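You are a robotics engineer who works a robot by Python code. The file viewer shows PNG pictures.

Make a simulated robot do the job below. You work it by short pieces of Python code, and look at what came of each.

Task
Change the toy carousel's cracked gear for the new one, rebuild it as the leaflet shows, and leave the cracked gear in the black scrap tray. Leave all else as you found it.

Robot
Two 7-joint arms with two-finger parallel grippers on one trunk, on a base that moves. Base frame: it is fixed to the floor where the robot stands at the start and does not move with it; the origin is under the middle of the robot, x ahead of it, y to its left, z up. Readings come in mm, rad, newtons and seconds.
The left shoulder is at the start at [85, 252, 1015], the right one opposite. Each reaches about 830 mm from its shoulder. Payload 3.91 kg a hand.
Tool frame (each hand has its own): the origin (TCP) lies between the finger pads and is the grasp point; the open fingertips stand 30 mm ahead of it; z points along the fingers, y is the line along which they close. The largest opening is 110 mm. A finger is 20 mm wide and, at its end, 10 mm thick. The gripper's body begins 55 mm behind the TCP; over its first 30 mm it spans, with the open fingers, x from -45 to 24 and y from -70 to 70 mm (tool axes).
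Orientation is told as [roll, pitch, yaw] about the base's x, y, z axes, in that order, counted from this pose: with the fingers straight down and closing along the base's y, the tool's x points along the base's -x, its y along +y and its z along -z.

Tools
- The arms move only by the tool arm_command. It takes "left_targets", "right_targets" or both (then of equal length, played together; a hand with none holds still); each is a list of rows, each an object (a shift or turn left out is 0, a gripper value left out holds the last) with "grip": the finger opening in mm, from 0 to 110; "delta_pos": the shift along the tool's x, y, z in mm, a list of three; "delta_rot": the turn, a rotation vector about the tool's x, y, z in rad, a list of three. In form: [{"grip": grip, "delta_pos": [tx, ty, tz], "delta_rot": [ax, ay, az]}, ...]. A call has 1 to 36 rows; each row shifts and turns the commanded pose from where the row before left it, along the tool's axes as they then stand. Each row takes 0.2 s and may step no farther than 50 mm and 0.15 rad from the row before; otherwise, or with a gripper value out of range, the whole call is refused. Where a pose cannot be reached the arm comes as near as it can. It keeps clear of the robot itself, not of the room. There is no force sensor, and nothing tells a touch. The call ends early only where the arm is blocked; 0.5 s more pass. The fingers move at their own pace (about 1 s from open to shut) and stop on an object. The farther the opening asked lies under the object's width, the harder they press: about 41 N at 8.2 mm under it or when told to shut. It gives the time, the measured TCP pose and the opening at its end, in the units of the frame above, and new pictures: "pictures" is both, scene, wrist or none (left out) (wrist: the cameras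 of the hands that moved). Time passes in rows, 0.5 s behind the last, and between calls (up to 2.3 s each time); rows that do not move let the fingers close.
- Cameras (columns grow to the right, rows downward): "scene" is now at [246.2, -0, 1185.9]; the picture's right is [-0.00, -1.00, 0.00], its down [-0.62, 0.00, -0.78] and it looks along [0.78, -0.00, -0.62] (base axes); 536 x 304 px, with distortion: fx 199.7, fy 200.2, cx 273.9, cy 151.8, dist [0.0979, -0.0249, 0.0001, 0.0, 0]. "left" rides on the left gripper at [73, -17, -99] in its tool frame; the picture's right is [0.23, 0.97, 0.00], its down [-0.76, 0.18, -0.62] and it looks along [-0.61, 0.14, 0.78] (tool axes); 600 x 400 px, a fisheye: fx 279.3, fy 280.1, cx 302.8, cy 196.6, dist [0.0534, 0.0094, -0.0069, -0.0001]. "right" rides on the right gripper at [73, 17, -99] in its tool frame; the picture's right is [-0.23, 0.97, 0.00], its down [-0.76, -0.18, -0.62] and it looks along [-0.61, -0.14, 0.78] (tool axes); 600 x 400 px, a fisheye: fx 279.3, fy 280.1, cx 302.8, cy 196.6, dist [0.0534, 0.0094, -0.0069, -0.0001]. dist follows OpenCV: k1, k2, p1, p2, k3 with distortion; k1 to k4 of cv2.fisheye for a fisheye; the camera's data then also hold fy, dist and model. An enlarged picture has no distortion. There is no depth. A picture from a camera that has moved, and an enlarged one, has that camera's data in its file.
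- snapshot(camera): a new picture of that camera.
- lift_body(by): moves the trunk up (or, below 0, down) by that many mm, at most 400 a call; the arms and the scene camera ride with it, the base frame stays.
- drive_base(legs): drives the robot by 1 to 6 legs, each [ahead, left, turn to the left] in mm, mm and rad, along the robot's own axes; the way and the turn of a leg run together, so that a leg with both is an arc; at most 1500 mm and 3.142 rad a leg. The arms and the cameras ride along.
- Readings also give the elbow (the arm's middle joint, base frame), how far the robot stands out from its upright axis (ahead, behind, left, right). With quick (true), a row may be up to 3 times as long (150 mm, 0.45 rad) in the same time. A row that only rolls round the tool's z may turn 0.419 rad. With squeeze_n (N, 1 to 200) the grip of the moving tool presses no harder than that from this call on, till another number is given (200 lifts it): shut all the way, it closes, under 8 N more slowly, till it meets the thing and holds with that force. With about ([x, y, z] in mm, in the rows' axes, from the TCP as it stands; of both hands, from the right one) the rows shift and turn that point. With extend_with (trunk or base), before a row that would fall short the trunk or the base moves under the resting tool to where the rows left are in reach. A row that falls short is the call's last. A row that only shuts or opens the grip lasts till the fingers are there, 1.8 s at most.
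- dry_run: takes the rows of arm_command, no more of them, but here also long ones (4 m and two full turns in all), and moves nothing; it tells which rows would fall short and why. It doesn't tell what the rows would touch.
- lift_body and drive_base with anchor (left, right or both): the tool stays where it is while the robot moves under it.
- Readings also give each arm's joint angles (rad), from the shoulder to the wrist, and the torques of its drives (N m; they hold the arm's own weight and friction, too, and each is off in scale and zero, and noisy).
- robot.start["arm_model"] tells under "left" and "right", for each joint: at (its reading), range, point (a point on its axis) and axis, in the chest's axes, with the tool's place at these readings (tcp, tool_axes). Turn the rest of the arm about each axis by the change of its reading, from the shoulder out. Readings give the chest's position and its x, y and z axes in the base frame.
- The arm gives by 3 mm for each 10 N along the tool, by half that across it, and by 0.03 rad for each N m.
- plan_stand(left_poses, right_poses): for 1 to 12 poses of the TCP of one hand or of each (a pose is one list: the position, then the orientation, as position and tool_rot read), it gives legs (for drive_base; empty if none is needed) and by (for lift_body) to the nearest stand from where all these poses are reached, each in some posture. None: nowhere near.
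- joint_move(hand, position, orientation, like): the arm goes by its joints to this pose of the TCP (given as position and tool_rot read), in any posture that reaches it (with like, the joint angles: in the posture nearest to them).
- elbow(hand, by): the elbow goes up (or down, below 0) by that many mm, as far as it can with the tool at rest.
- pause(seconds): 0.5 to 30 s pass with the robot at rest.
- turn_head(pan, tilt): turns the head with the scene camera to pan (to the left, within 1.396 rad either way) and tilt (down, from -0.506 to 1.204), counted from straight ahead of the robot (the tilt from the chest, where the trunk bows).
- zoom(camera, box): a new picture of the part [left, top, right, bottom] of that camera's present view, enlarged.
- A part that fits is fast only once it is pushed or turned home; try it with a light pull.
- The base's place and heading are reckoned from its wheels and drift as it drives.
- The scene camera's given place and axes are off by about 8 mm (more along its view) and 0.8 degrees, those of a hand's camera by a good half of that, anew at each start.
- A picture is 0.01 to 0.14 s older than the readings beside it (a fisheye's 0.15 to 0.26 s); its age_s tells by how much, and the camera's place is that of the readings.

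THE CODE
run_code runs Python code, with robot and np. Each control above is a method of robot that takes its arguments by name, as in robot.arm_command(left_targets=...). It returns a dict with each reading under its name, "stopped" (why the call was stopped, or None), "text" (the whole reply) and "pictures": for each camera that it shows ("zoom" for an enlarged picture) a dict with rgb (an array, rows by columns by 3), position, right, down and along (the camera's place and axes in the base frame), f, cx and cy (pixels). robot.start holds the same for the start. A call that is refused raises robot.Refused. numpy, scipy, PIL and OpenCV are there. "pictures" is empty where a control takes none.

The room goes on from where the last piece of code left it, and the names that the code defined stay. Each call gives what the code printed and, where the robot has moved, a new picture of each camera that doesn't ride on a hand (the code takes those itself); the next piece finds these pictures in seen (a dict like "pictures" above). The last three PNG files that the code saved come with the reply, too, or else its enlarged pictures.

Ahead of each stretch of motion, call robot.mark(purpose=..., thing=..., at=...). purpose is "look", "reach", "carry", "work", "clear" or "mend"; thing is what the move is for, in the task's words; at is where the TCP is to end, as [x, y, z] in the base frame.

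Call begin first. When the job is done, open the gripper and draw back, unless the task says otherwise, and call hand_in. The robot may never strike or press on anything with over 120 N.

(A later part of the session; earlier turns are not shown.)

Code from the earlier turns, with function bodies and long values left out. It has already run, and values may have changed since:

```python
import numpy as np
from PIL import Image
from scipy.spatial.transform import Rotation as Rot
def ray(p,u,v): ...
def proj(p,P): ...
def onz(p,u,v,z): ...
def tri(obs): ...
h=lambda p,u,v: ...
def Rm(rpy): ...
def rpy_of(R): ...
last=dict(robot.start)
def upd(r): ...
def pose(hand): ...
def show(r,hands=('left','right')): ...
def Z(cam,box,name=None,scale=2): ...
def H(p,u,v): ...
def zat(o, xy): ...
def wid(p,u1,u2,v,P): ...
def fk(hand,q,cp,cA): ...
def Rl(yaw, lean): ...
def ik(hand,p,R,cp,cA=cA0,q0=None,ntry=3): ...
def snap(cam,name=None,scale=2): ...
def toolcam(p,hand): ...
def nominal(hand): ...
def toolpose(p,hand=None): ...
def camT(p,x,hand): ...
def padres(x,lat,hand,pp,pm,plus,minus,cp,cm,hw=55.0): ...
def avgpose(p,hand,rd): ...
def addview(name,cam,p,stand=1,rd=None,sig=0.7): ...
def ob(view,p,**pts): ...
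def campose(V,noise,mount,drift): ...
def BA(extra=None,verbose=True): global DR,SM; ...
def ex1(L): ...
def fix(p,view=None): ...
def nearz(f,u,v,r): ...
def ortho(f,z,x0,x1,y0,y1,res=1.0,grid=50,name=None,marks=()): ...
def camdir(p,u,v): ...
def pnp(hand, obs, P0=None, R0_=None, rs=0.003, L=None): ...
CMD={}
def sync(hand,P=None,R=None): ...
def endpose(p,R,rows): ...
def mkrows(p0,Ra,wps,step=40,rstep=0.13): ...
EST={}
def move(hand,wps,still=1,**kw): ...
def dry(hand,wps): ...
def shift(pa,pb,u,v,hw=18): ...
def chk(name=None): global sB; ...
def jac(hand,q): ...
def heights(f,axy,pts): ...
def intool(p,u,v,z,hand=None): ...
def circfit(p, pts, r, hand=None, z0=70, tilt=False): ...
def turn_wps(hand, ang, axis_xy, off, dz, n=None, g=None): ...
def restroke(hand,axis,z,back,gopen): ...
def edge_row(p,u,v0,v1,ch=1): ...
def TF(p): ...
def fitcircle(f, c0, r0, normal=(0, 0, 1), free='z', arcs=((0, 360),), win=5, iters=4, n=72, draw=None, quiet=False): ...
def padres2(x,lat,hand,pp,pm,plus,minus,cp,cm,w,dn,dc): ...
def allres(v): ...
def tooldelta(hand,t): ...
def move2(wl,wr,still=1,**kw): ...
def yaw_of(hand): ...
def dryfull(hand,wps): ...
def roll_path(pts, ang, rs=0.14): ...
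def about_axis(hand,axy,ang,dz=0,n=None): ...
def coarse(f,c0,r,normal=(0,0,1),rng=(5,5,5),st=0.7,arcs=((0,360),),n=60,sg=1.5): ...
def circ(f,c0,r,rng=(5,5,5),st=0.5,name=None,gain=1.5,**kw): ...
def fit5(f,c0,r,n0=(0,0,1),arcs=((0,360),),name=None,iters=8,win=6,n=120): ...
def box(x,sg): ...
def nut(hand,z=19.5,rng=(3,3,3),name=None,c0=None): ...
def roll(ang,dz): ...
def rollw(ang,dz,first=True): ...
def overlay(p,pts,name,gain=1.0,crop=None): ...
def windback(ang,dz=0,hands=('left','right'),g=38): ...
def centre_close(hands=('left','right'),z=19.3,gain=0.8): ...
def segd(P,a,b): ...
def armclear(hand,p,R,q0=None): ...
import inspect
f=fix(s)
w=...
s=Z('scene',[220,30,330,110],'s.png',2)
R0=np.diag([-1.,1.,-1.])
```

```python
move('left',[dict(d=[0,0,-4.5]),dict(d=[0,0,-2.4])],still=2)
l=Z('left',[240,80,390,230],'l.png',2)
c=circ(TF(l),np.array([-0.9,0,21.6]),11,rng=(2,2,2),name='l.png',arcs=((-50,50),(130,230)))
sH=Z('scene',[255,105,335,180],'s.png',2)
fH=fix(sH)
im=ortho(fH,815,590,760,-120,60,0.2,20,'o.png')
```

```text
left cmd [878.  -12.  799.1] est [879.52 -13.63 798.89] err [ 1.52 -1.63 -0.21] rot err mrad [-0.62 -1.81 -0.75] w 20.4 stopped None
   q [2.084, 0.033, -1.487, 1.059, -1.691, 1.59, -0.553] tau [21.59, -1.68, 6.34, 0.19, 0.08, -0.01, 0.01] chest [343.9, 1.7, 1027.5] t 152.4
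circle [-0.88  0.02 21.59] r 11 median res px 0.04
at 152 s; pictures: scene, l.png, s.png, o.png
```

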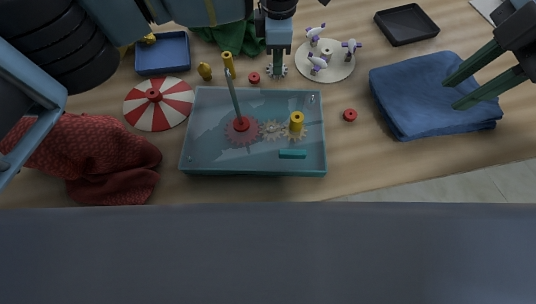

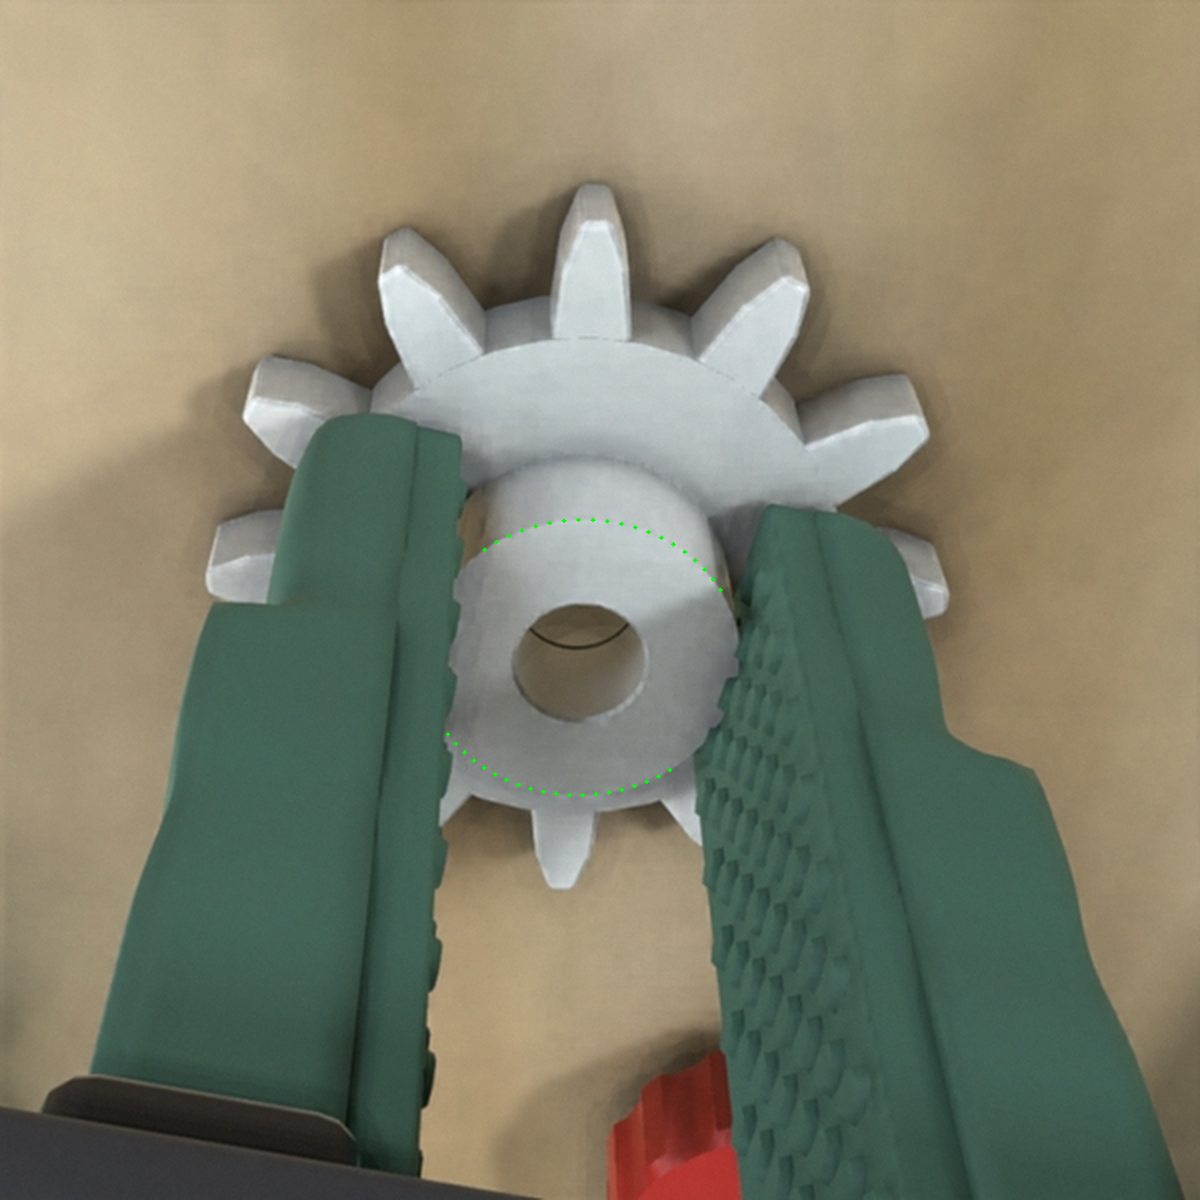

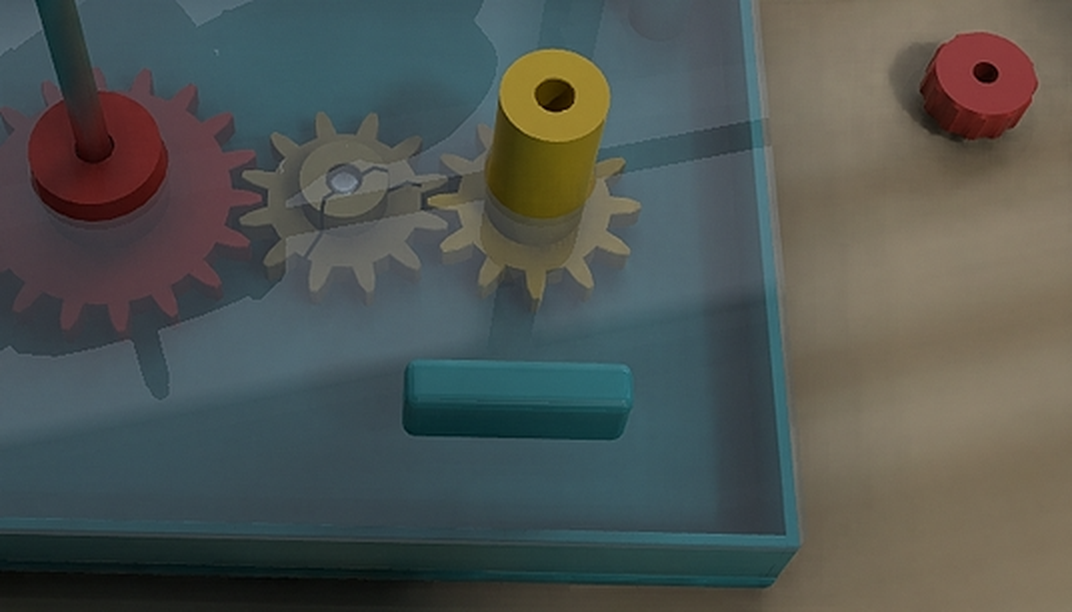

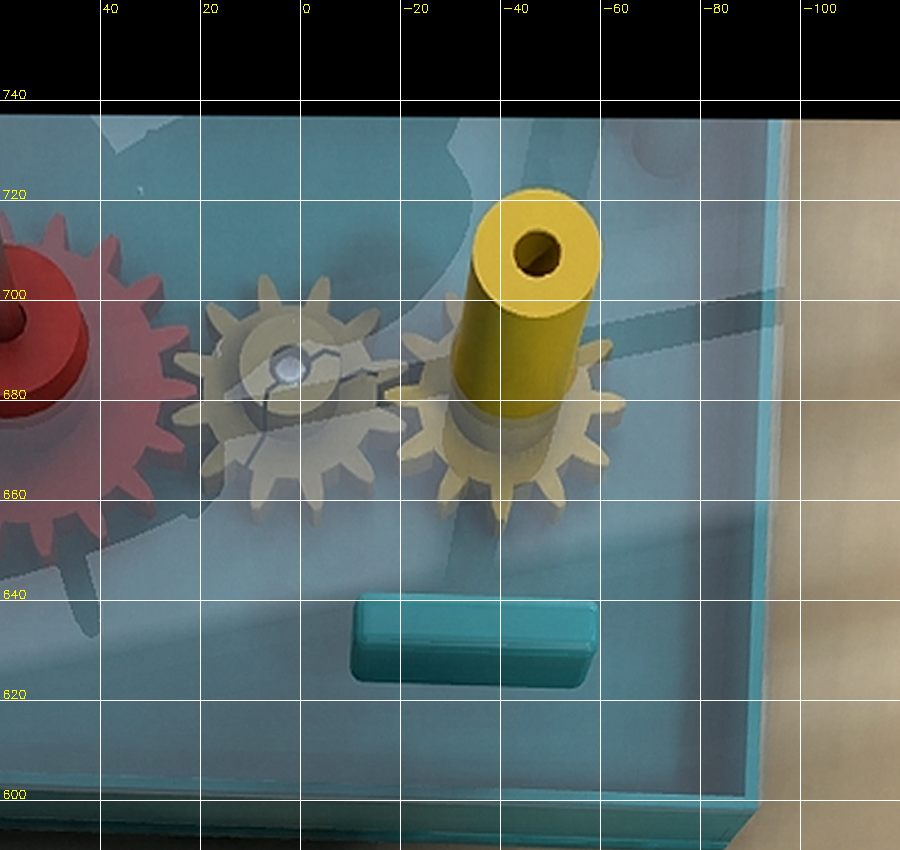

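```python
GN_C=EST['left'][0]+EST['left'][1]@np.array([-0.9,0,21.6]);print('new gear hub top',GN_C)
RC=Rl(88.3,0)
robot.mark(purpose='clear',thing='new gear',at=[878,-12,830])
move('left',[dict(g=34),dict(d=[0,0,12]),dict(d=[-3,0,22])],still=0)
robot.mark(purpose='reach',thing='clear cover',at=[635.5,-30,827])
move('left',[dict(p=[850,-16,865],R=RC,step=45),dict(p=[700,-28,878],step=45),dict(p=[650,-30,872],step=30),dict(p=[636,-30,858],step=25)],still=3)
lh=Z('left',[170,40,430,300],'l.png',2)
sN=Z('scene',[250,45,305,95],'s.png',2)
```

```text
new gear hub top [879.49 -12.79 777.29]
left cmd [875.  -12.  833.1] est [874.59 -12.49 832.26] err [-0.41 -0.49 -0.84] rot err mrad [-0.13 -2.68 -0.53] w 34.3 stopped None
   q [2.133, 0.045, -1.461, 1.096, -1.662, 1.642, -0.531] tau [22.46, -1.7, 6.74, -0.43, 0.13, 0.09, 0.0] chest [343.9, 1.7, 1027.5] t 153.7
left cmd [636. -30. 858.] est [637.14 -31.61 856.13] err [ 1.14 -1.61 -1.87] rot err mrad [-2.61 -7.95  0.37] w 34.3 stopped None
   q [2.147, 0.14, -1.44, 2.007, -1.559, 1.698, 0.265] tau [16.31, -0.8, 7.44, -1.15, 0.09, 0.03, -0.08] chest [344.7, 0.2, 1026.0] t 155.9
at 156 s; pictures: scene, l.png, s.png
```

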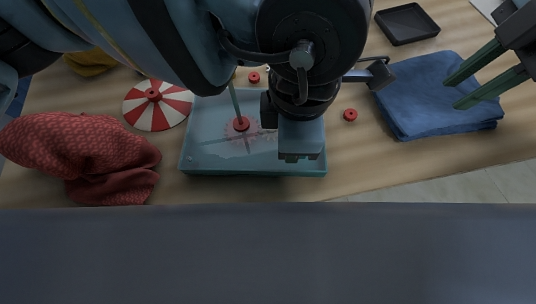

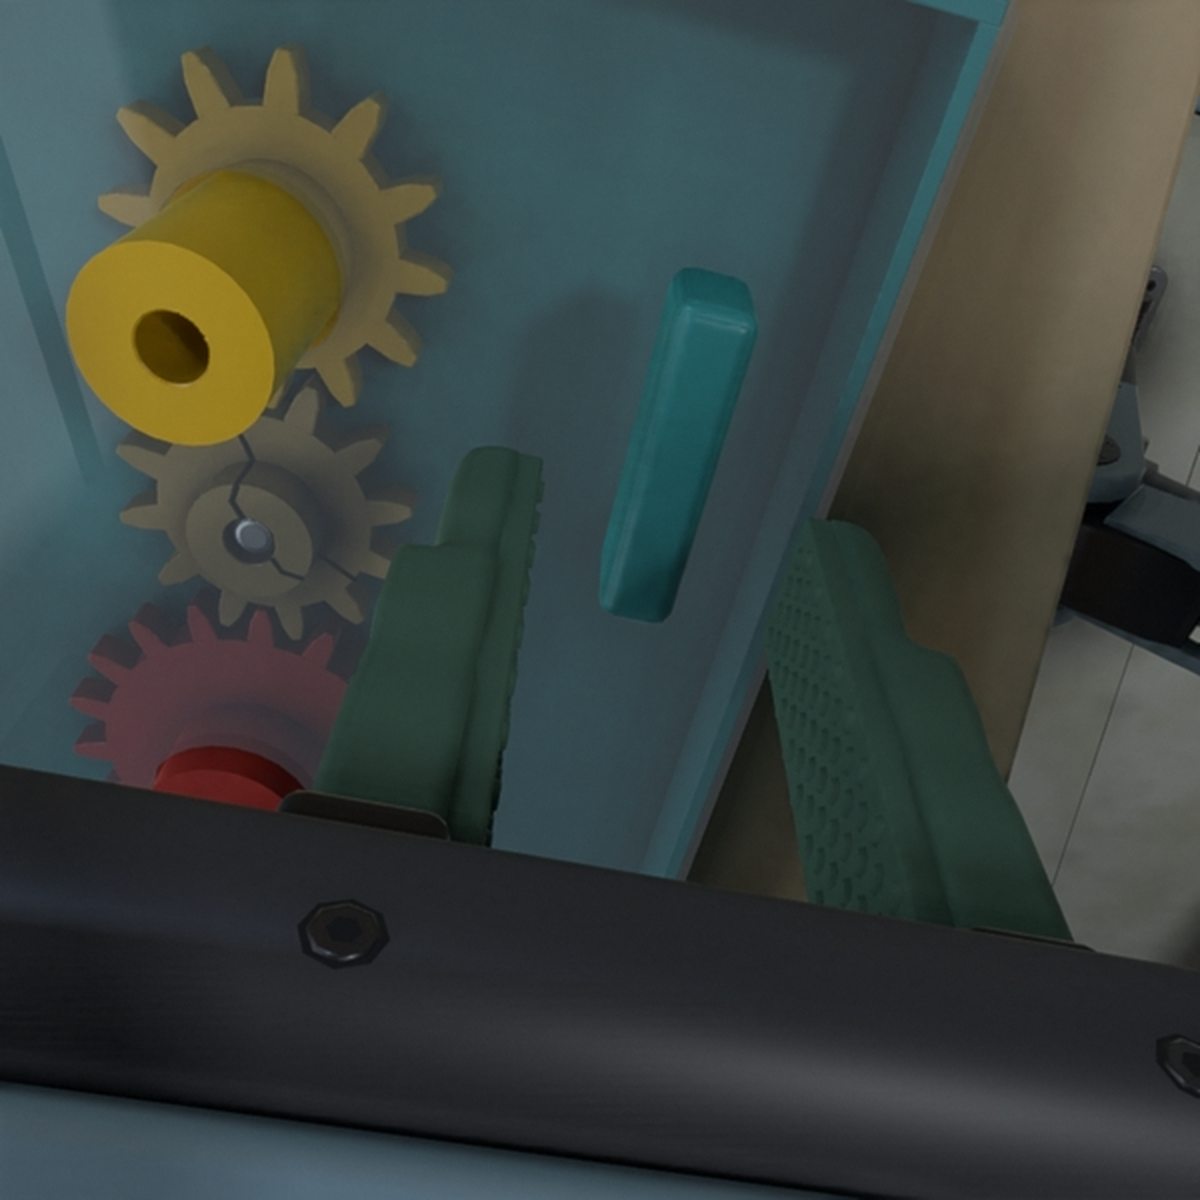

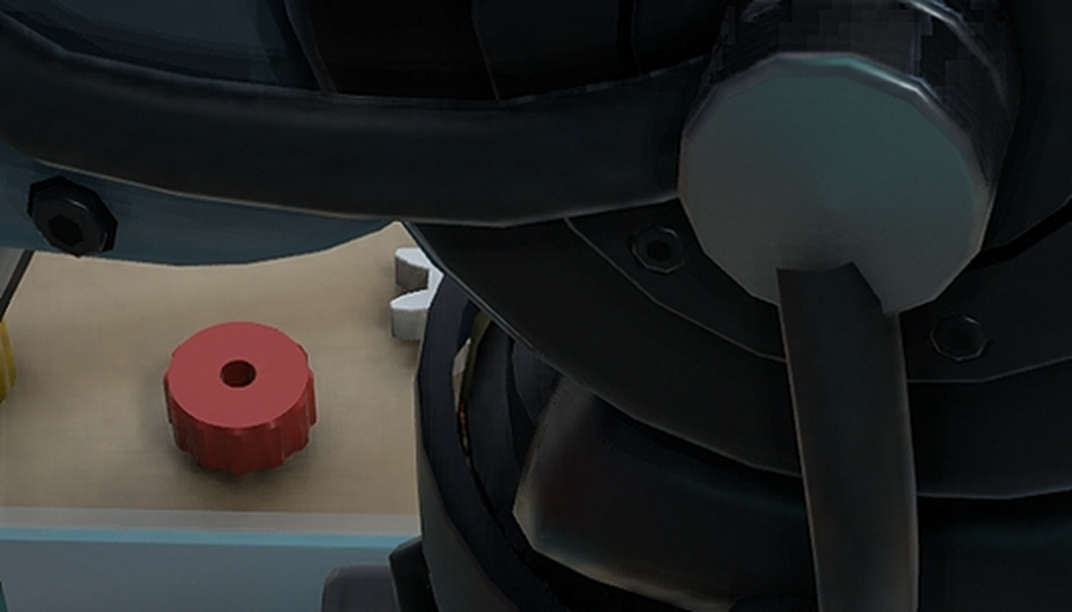

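```python
flh=fix(lh)
for a_,b_ in (((718,312),(632,386)),((637,616),(406,382)),((171,346),(555,95)),((252,537),(343,182))):
    print(tri([H(flh,*a_),H(fH,*b_)]))
i1=ortho(flh,815,600,680,-80,10,0.15,10);i2=ortho(fH,815,600,680,-80,10,0.15,10)
Image.fromarray(np.hstack([i1,i2])).save('o.png')
kn=circ(flh,np.array([703,-45,826.]),12.5,rng=(5,5,5),name='l.png',free='r')
```

```text
(array([635.85, -60.39, 812.13]), [0.3, 0.3])
(array([636.98, -11.65, 811.5 ]), [0.8, 0.8])
(array([703.  , -46.21, 823.94]), [0.2, 0.2])
(array([704.24,   2.14, 784.57]), [0.1, 0.1])
circle [702.44 -46.48 825.  ] r 12.55 median res px 0.19
at 156 s; pictures: o.png, l.png
```

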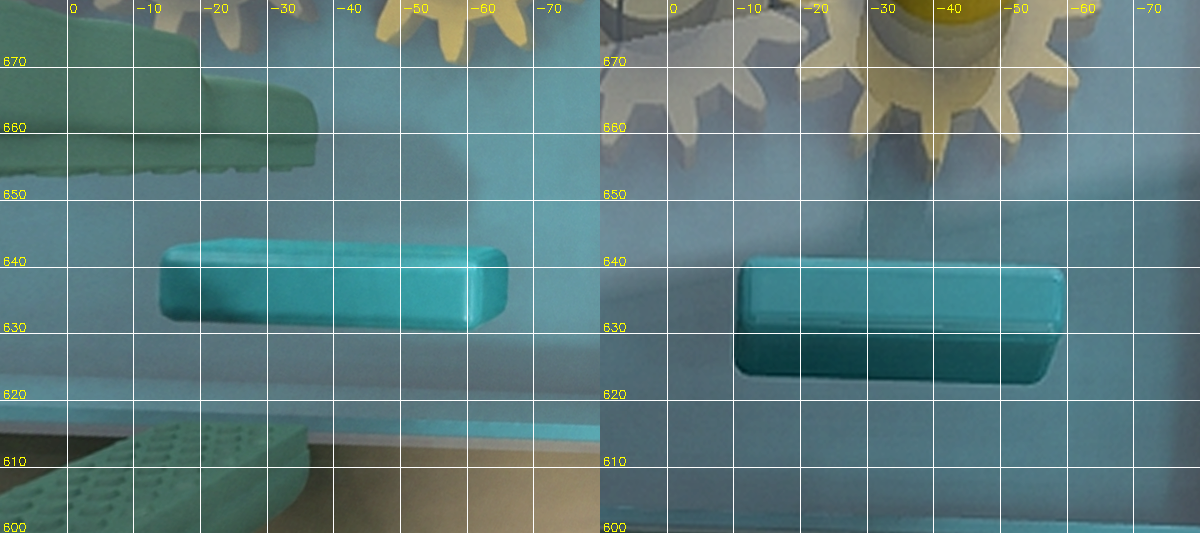

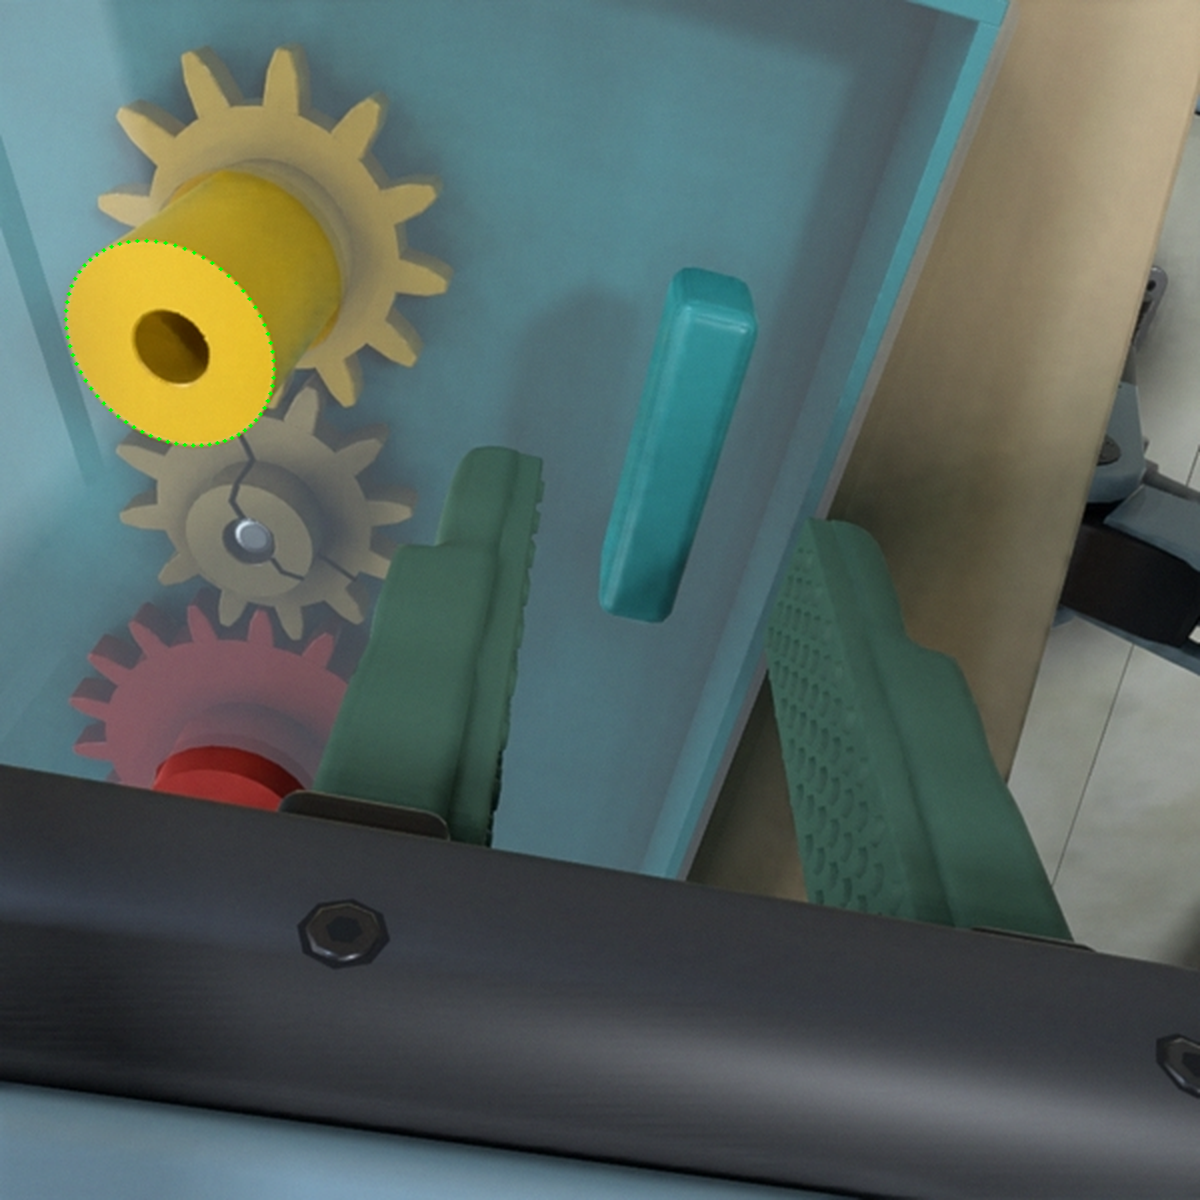

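```python
o_,d_=ray(*H(fH,515,438));print('cover top z',(o_+d_*(630.6-o_[0])/d_[0]))
move('left',[dict(p=[635.4,-28.5,840],g=28),dict(p=[635.4,-28.5,828.3])],still=3)
lh2=Z('left',[200,60,400,260],'l.png',2)
T2=TF(lh2)
i1=ortho(T2,15,-40,45,-30,30,0.1,10);Image.fromarray(i1).save('o.png')
```

```text
cover top z [630.6  -35.95 796.05]
Traceback (most recent call last):
  File "code26", line 30, in move
    EST[hand]=avgpose(snap(hand),hand,last);P,Q=EST[hand]
              ~~~~~~~^^^^^^^^^^^^^^^^^^^^^^
  File "code20", line 3, in avgpose
    P1,R1=toolpose(p,hand);P2=np.array(rd[hand+'_position']);R2=Rm(rd[hand+'_tool_rot'])
          ~~~~~~~~^^^^^^^^
  File "code17", line 9, in toolpose
    hand=hand or p['cam'];c,C=nominal(hand)
                              ~~~~~~~^^^^^^
  File "code17", line 6, in nominal
    r=np.array([s*np.sin(a_),np.cos(a_),0]);al=np.array([-np.sin(b_)*np.cos(a_),s*np.sin(b_)*np.sin(a_),np.cos(b_)])
ValueError: setting an array element with a sequence. The requested array has an inhomogeneous shape after 1 dimensions. The detected shape was (3,) + inhomogeneous part.
at 157 s; pictures: scene
```

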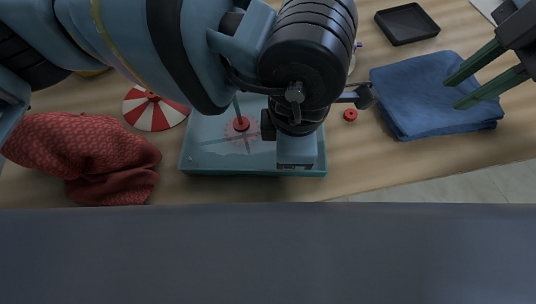

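```python
import linecache
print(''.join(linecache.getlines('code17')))
import types
fs_=[v_ for v_ in list(globals().values()) if isinstance(v_,types.FunctionType)]
def gl(co):
    s=set(co.co_names)
    for k_ in co.co_consts:
        if isinstance(k_,types.CodeType): s|=gl(k_)
    return s
used={}
for F_ in fs_:
    if F_.__code__.co_filename.startswith('code'):
        for n_ in gl(F_.__code__):
            if n_ in globals() and not callable(globals()[n_]) and not isinstance(globals()[n_],types.ModuleType): used.setdefault(n_,[]).append(F_.__name__)
print(used)
```

```text
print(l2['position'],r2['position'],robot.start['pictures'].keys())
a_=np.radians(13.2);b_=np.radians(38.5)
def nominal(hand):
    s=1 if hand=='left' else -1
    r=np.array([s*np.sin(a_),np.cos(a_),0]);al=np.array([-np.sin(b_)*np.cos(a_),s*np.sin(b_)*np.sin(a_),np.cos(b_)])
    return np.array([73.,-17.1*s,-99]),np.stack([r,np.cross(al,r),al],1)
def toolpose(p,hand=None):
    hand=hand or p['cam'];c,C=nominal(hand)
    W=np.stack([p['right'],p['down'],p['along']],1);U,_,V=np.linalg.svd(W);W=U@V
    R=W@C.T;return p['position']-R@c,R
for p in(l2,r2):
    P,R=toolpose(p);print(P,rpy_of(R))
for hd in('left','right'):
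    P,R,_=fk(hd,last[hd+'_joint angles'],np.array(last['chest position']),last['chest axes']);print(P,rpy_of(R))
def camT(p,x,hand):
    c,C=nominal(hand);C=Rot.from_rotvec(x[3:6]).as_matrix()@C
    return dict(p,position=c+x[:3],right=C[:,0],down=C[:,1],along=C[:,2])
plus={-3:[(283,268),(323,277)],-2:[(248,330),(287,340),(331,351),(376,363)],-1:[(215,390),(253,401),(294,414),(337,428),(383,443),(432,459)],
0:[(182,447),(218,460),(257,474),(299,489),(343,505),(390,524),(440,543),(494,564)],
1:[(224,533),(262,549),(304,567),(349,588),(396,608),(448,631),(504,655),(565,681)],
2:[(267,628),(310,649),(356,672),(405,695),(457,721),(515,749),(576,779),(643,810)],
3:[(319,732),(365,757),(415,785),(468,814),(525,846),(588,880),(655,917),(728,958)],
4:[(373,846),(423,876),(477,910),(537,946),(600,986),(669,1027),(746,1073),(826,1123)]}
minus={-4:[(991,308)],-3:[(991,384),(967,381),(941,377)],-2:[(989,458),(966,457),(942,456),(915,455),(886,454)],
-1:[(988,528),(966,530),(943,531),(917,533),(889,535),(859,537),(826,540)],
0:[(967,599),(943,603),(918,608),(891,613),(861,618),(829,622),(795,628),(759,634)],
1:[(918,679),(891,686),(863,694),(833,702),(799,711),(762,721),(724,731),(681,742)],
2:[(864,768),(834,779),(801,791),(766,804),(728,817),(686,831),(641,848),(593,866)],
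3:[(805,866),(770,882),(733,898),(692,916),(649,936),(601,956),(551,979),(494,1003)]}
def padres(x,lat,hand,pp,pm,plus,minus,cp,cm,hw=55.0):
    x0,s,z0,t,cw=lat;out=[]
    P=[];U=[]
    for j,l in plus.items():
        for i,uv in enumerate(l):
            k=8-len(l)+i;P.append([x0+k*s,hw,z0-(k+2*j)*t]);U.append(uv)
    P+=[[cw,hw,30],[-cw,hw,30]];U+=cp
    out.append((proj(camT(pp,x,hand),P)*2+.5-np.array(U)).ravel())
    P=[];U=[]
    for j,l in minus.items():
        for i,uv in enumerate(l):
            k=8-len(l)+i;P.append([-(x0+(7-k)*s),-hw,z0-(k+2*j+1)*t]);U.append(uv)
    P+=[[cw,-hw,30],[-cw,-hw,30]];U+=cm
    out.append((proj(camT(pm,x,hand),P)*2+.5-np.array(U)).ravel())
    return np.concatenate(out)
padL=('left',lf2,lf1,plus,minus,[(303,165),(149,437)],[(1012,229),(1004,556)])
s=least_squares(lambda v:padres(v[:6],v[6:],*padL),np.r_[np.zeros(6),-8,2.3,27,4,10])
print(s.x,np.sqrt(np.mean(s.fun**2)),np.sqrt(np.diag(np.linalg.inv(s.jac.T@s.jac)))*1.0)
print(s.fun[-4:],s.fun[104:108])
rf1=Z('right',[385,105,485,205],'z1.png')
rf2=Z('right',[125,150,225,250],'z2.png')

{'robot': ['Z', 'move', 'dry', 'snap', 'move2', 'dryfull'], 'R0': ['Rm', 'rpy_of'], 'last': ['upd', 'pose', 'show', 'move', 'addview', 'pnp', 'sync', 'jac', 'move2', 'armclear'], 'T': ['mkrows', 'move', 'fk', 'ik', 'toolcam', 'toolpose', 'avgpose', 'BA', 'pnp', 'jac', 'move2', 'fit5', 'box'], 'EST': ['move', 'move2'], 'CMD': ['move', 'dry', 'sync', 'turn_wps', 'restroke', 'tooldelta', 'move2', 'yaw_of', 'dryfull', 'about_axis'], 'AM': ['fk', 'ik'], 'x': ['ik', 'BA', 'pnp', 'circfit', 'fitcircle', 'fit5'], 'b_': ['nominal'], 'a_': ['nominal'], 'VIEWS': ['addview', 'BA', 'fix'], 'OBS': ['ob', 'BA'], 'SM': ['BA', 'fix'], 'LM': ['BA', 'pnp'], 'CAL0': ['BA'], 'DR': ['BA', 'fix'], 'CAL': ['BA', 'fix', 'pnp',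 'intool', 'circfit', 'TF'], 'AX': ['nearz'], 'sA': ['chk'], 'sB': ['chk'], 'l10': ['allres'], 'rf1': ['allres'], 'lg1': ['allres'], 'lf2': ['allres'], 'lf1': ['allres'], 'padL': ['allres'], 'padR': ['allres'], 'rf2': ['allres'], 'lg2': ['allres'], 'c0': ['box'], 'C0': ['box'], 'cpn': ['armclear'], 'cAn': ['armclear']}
at 157 s; pictures: none, as the robot has not moved
```

```python
def nominal(hand):
    a_=np.radians(13.2);b_=np.radians(38.5)
    s=1 if hand=='left' else -1
    r=np.array([s*np.sin(a_),np.cos(a_),0]);al=np.array([-np.sin(b_)*np.cos(a_),s*np.sin(b_)*np.sin(a_),np.cos(b_)])
    return np.array([73.,-17.1*s,-99]),np.stack([r,np.cross(al,r),al],1)
EST['left']=avgpose(snap('left'),'left',last)
print(CMD['left'][0],EST['left'][0],Rot.from_matrix(EST['left'][1]@CMD['left'][1].T).as_rotvec()*1000,last['left_grip_width'],last['left_joint torques'],last['stopped'] if 'stopped' in last else '')
lh2=Z('left',[200,60,400,260],'l.png',2)
T2=TF(lh2)
i1=ortho(T2,15,-40,45,-30,30,0.1,10);Image.fromarray(i1).save('o.png')
```

```text
[635.4 -28.5 828.3] [635.51 -29.84 824.2 ] [-0.79 -6.17  0.98] 28.3 [17.11, -1.02, 7.7, -0.13, 0.09, 0.06, -0.03] None
at 157 s; pictures: l.png, o.png
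```

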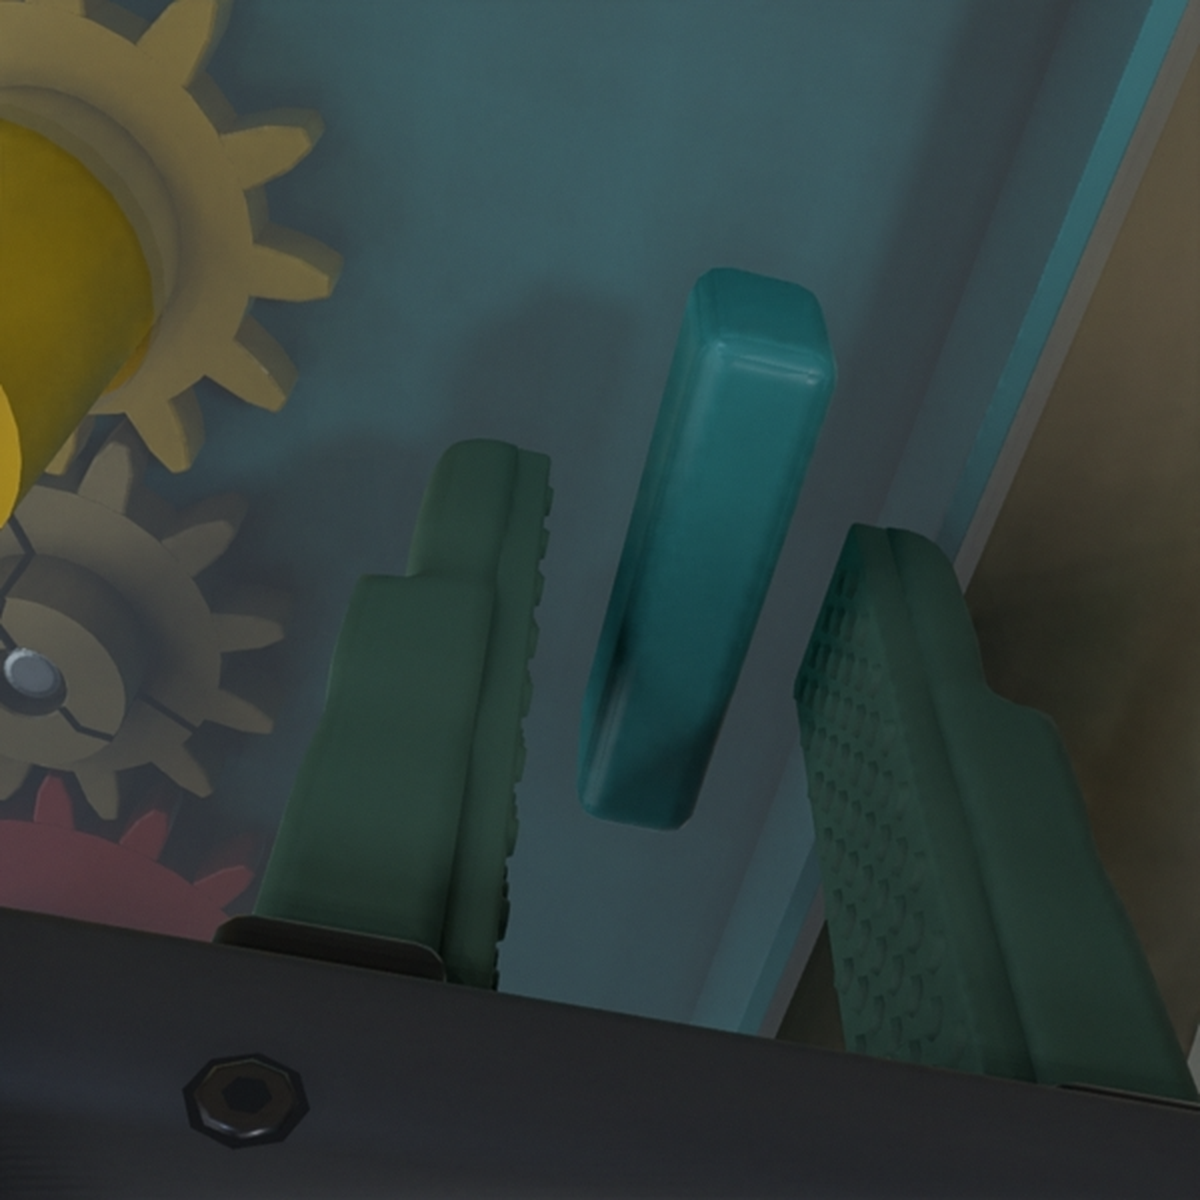

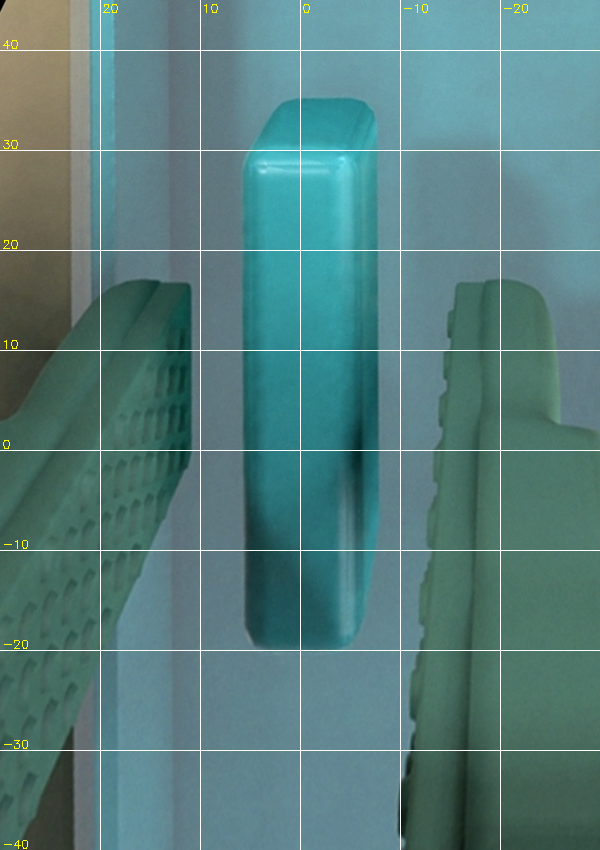

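```python
move('left',[dict(d=[0.3,0,1.0],g=20),dict(g=0)],still=2,squeeze_n=200)
COV_G=(EST['left'][0].copy(),EST['left'][1].copy());COV_CMD=(CMD['left'][0].copy(),CMD['left'][1].copy())
cov0=snap('left');cov0a=Z('left',[60,0,380,320],'l0.png',2);cov0b=Z('left',[200,60,400,260],None,2)
cov0s=Z('scene',[170,70,340,185],None)
robot.mark(purpose='carry',thing='clear cover',at=[640,300,1000])
move('left',[dict(d=[0,0,4]),dict(d=[0,0,8]),dict(d=[0,0,10])],still=2)
cov1a=Z('left',[60,0,380,320],'l1.png',2);cov1b=Z('left',[200,60,400,260],None,2)
cov1s=Z('scene',[170,70,340,185],'s.png')
```

```text
left cmd [635.7 -28.5 829.3] est [634.65 -29.25 825.88] err [-1.05 -0.75 -3.42] rot err mrad [-1.44 -6.1   0.86] w 11.5 stopped None
   q [2.098, 0.148, -1.492, 2.018, -1.623, 1.665, 0.264] tau [16.95, -1.54, 7.55, -0.68, -0.05, -0.06, -0.04] chest [344.7, 0.2, 1026.0] t 158.1
left cmd [635.7 -28.5 851.3] est [636.5  -31.11 848.27] err [ 0.8  -2.61 -3.03] rot err mrad [-2.5  -4.9   1.34] w 11.5 stopped None
   q [2.133, 0.141, -1.449, 2.009, -1.573, 1.695, 0.265] tau [17.8, -1.64, 7.71, -0.95, -0.12, 0.25, -0.01] chest [344.8, 0.2, 1026.0] t 159.3
at 159 s; pictures: scene, l0.png, l1.png, s.png
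```

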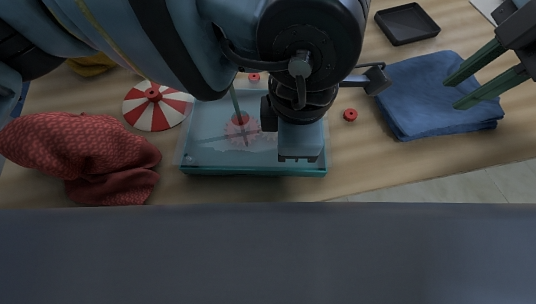

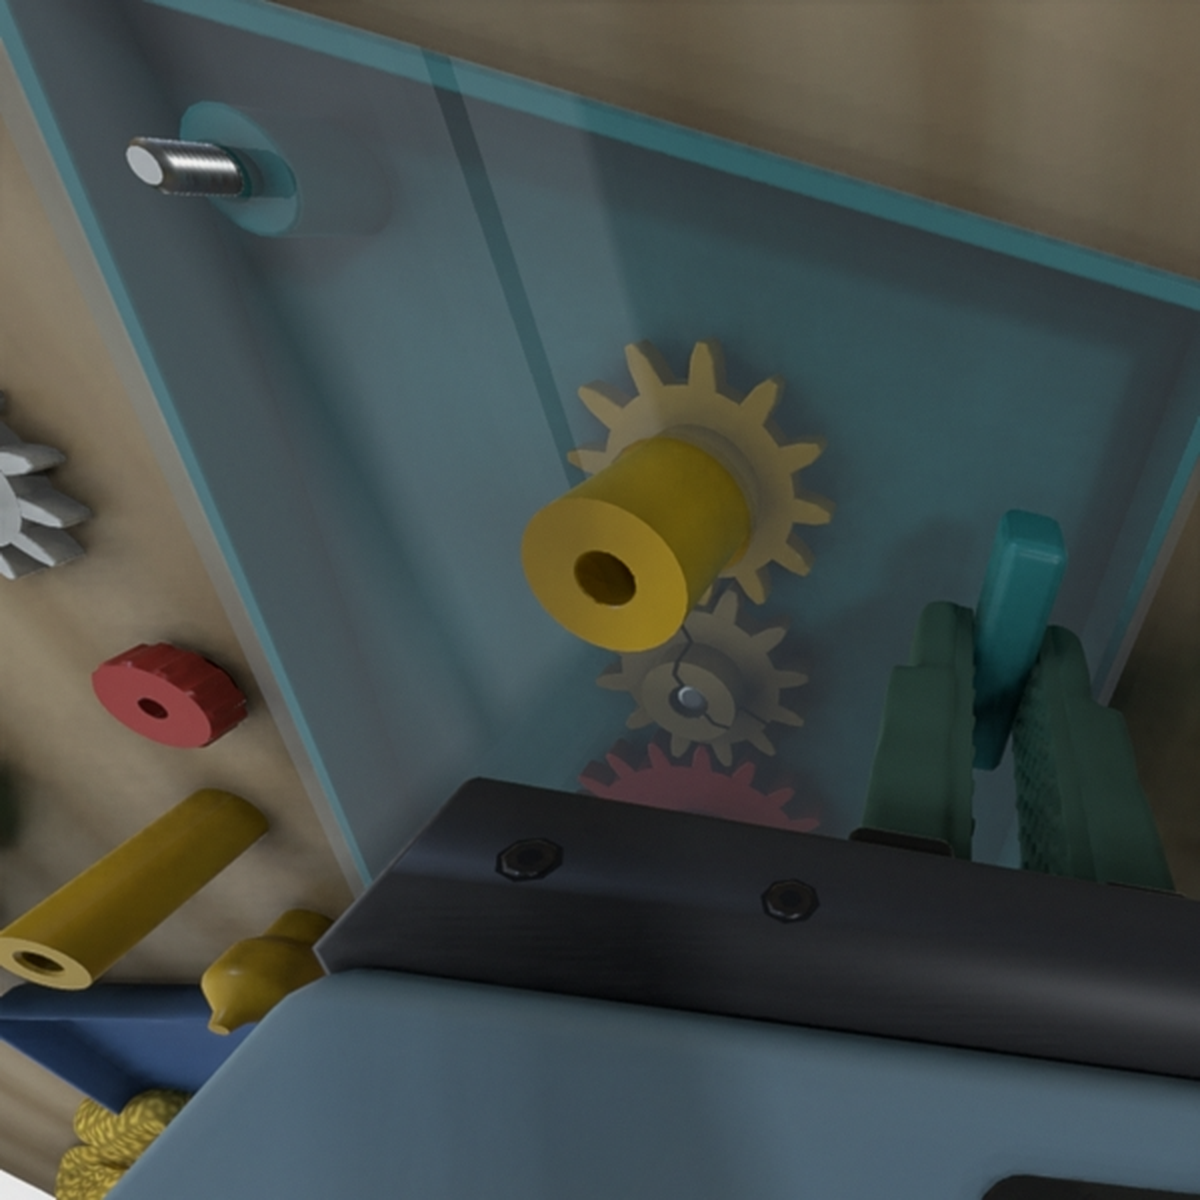

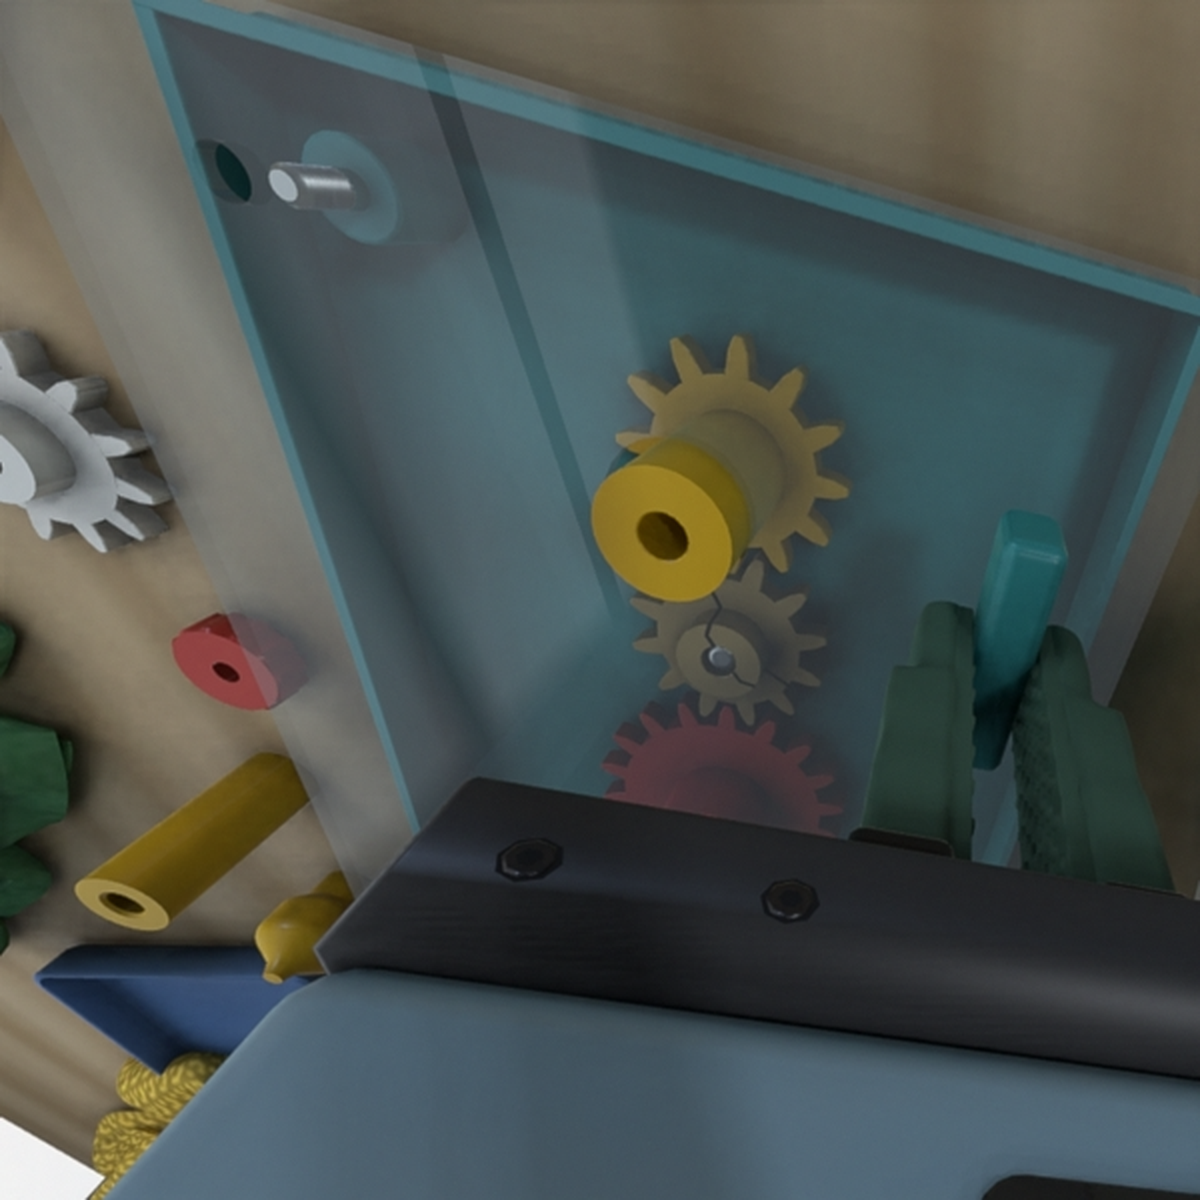

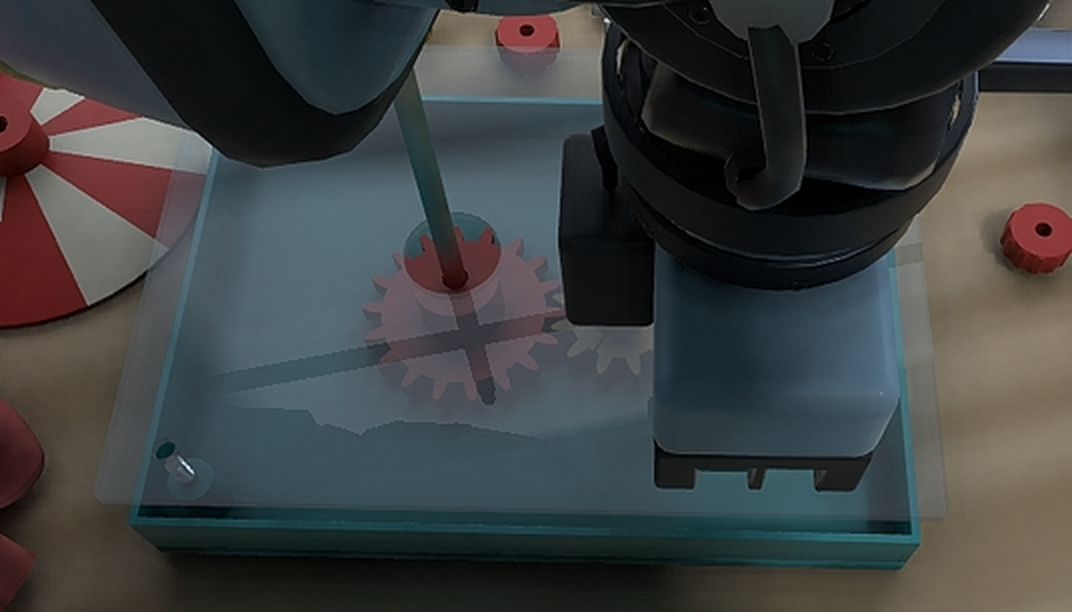

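```python
print(last['left_elbow'] if 'left_elbow' in last else [k_ for k_ in last if 'elbow' in k_])
def platedist(P,R,pts):
    # plate rectangle in world offsets (for R=RC) x -32..166, y -78..200, z -34
    A=R@RC.T;out=[]
    for i in range(1,6):
        ts=np.linspace(0,1,30)[:,None];S=(pts[i]+(pts[i+1]-pts[i])*ts-P)@A
        dd=np.linalg.norm(S-np.clip(S,[-32,-78,-36],[166,200,-32]),axis=1);out.append(round(dd.min()))
    return out
cp_=np.array(last['chest position']);cA_=last['chest axes']
q_=last['left_joint angles']
for P_ in ([636,-30,850],[636,-30,920],[636,-30,985],[660,100,985],[680,200,985],[700,260,985],[700,300,950],[720,300,920]):
    P_=np.array(P_,float)
    q_,e_,m_,el_=ik('left',P_,RC,cp_,cA_,q0=q_,ntry=1);_,_,pts_=fk('left',q_,cp_,cA_)
    print(P_,round(e_,1),q_,'elbow',pts_[3].round(),'wrist',pts_[5].round(),platedist(P_,RC,pts_))
```

```text
[694.6, 272.3, 998.7]
[636. -30. 850.] 0.0 [ 2.31  0.15 -1.6   2.01 -1.46  1.51  0.25] elbow [ 692.  273. 1056.] wrist [ 636.  -30. 1040.] [273, 247, 235, 222, 167]
[636. -30. 920.] 0.0 [ 2.49  0.16 -1.54  1.97 -1.26  1.53  0.2 ] elbow [ 679.  276. 1115.] wrist [ 636.  -30. 1110.] [237, 219, 231, 222, 167]
[636. -30. 985.] 0.0 [ 2.58  0.16 -1.44  1.88 -1.14  1.62  0.16] elbow [ 667.  276. 1147.] wrist [ 636.  -30. 1175.] [207, 183, 209, 211, 167]
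[660. 100. 985.] 0.0 [ 2.59  0.56 -1.48  2.1  -1.11  1.66 -0.03] elbow [ 633.  405. 1135.] wrist [ 660.  100. 1175.] [212, 176, 201, 204, 167]
[680. 200. 985.] 0.0 [ 2.61  0.86 -1.52  2.14 -1.13  1.73 -0.28] elbow [ 578.  485. 1115.] wrist [ 680.  200. 1175.] [244, 186, 186, 190, 167]
[700. 260. 985.] 0.0 [ 2.61  1.   -1.56  2.08 -1.18  1.78 -0.48] elbow [ 546.  517. 1100.] wrist [ 700.  260. 1175.] [272, 199, 186, 187, 167]
[700. 300. 950.] 0.0 [ 2.57  1.13 -1.61  2.12 -1.26  1.75 -0.58] elbow [ 517.  541. 1077.] wrist [ 700.  300. 1140.] [291, 223, 201, 200, 167]
[720. 300. 920.] 0.0 [ 2.54  1.11 -1.69  2.09 -1.33  1.67 -0.62] elbow [ 526.  537. 1073.] wrist [ 720.  300. 1110.] [319, 249, 218, 213, 167]
at 159 s; pictures: none, as the robot has not moved
```

```python
move('left',[dict(p=[635.5,-27.5,866],step=15),dict(p=[635.5,-27.5,940],step=30)],still=1)
def nowdist(hand='left'):
    _,_,pts=fk(hand,last[hand+'_joint angles'],np.array(last['chest position']),last['chest axes'])
    print('elbow',pts[3].round(),last[hand+'_elbow'],'plate dist',platedist(*EST[hand],pts))
nowdist()
```

```text
left cmd [635.5 -27.5 940. ] est [635.23 -29.63 938.2 ] err [-0.27 -2.13 -1.8 ] rot err mrad [ 0.61 -7.41  0.16] w 11.5 stopped None
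   q [2.339, 0.138, -1.365, 1.953, -1.342, 1.721, 0.248] tau [16.67, -0.24, 7.84, -2.55, -0.17, 0.19, -0.01] chest [344.3, 0.6, 1028.1] t 160.5
elbow [ 689.  270. 1076.] [689.4, 269.8, 1077.3] plate dist [215, 180, 186, 191, 167]
at 161 s; pictures: scene
```

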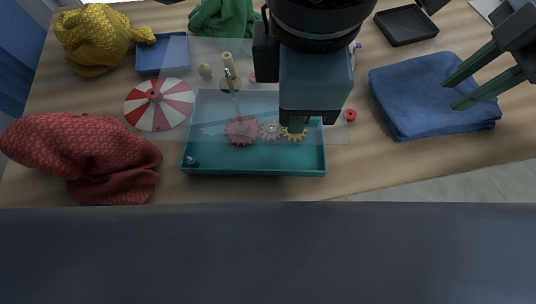

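```python
robot.mark(purpose='carry',thing='clear cover',at=[660,240,995])
move('left',[dict(p=[635.5,-27.5,985],step=25),dict(p=[636,-24,997],step=25),dict(p=[638,0,1000],step=25),dict(p=[657,210,998],step=43),dict(p=[660,240,995],step=20)],still=2)
nowdist()
sO=Z('scene',[215,100,315,160],'s.png',2);fO=fix(sO)
ortho(fO,775,660,750,-85,110,0.17,10,'o.png');
```

```text
left cmd [660. 240. 995.] est [635.34 -27.51 993.17] err [ -24.66 -267.51   -1.83] rot err mrad [-0.59 -6.23  1.15] w 11.5 stopped None
   q [2.485, 0.147, -1.326, 1.883, -1.197, 1.74, 0.206] tau [16.63, 0.33, 7.18, -3.67, -0.13, 0.11, -0.03] chest [345.6, 0.2, 1025.1] t 161.5
time: 161.5
left_position: [634.5, -27.3, 993.8]
left_tool_rot: [-0.007, 0.0, 1.543]
left_grip_width: 11.5
left_joint angles: [2.485, 0.147, -1.326, 1.883, -1.197, 1.74, 0.206]
left_joint torques: [16.63, 0.33, 7.18, -3.67, -0.13, 0.11, -0.03]
left_elbow: [679.0, 270.1, 1121.0]
left hand out of reach, approached as far as the arm can: row 3 (row 3: the arm would meet the robot's body; short by 3.0 mm and 0.0 rad)
right_position: [705.4, -289.6, 898.6]
right_tool_rot: [-0.006, -0.177, 1.571]
right_grip_width: 34.0
right_joint angles: [2.492, 1.213, -1.688, 2.155, 1.855, -1.51, -0.627]
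right_joint torques: [9.22, -3.05, 7.78, -1.72, 0.16, 0.04, 0.01]
right_elbow: [501.1, -553.2, 1053.6]
left joints allow a turn about the tool's z of: [3.142, -0.175]
trunk travel left (down, up): [-275.0, 239.0]
robot x, y, heading: [275.8, -0.5, -0.003]
stands out: [484.0, 319.0, 336.0, 622.0]
chest position: [345.6, 0.2, 1025.1]
chest axes: [[0.8192, 0.0012, -0.5735], [-0.0015, 1.0, 0.0], [0.5735, 0.0009, 0.8192]]
head pan, tilt: [0.0, 1.15]
elbow [ 678.  273. 1120.] [679.0, 270.1, 1121.0] plate dist [194, 159, 180, 187, 167]
at 162 s; pictures: scene, s.png, o.png
```

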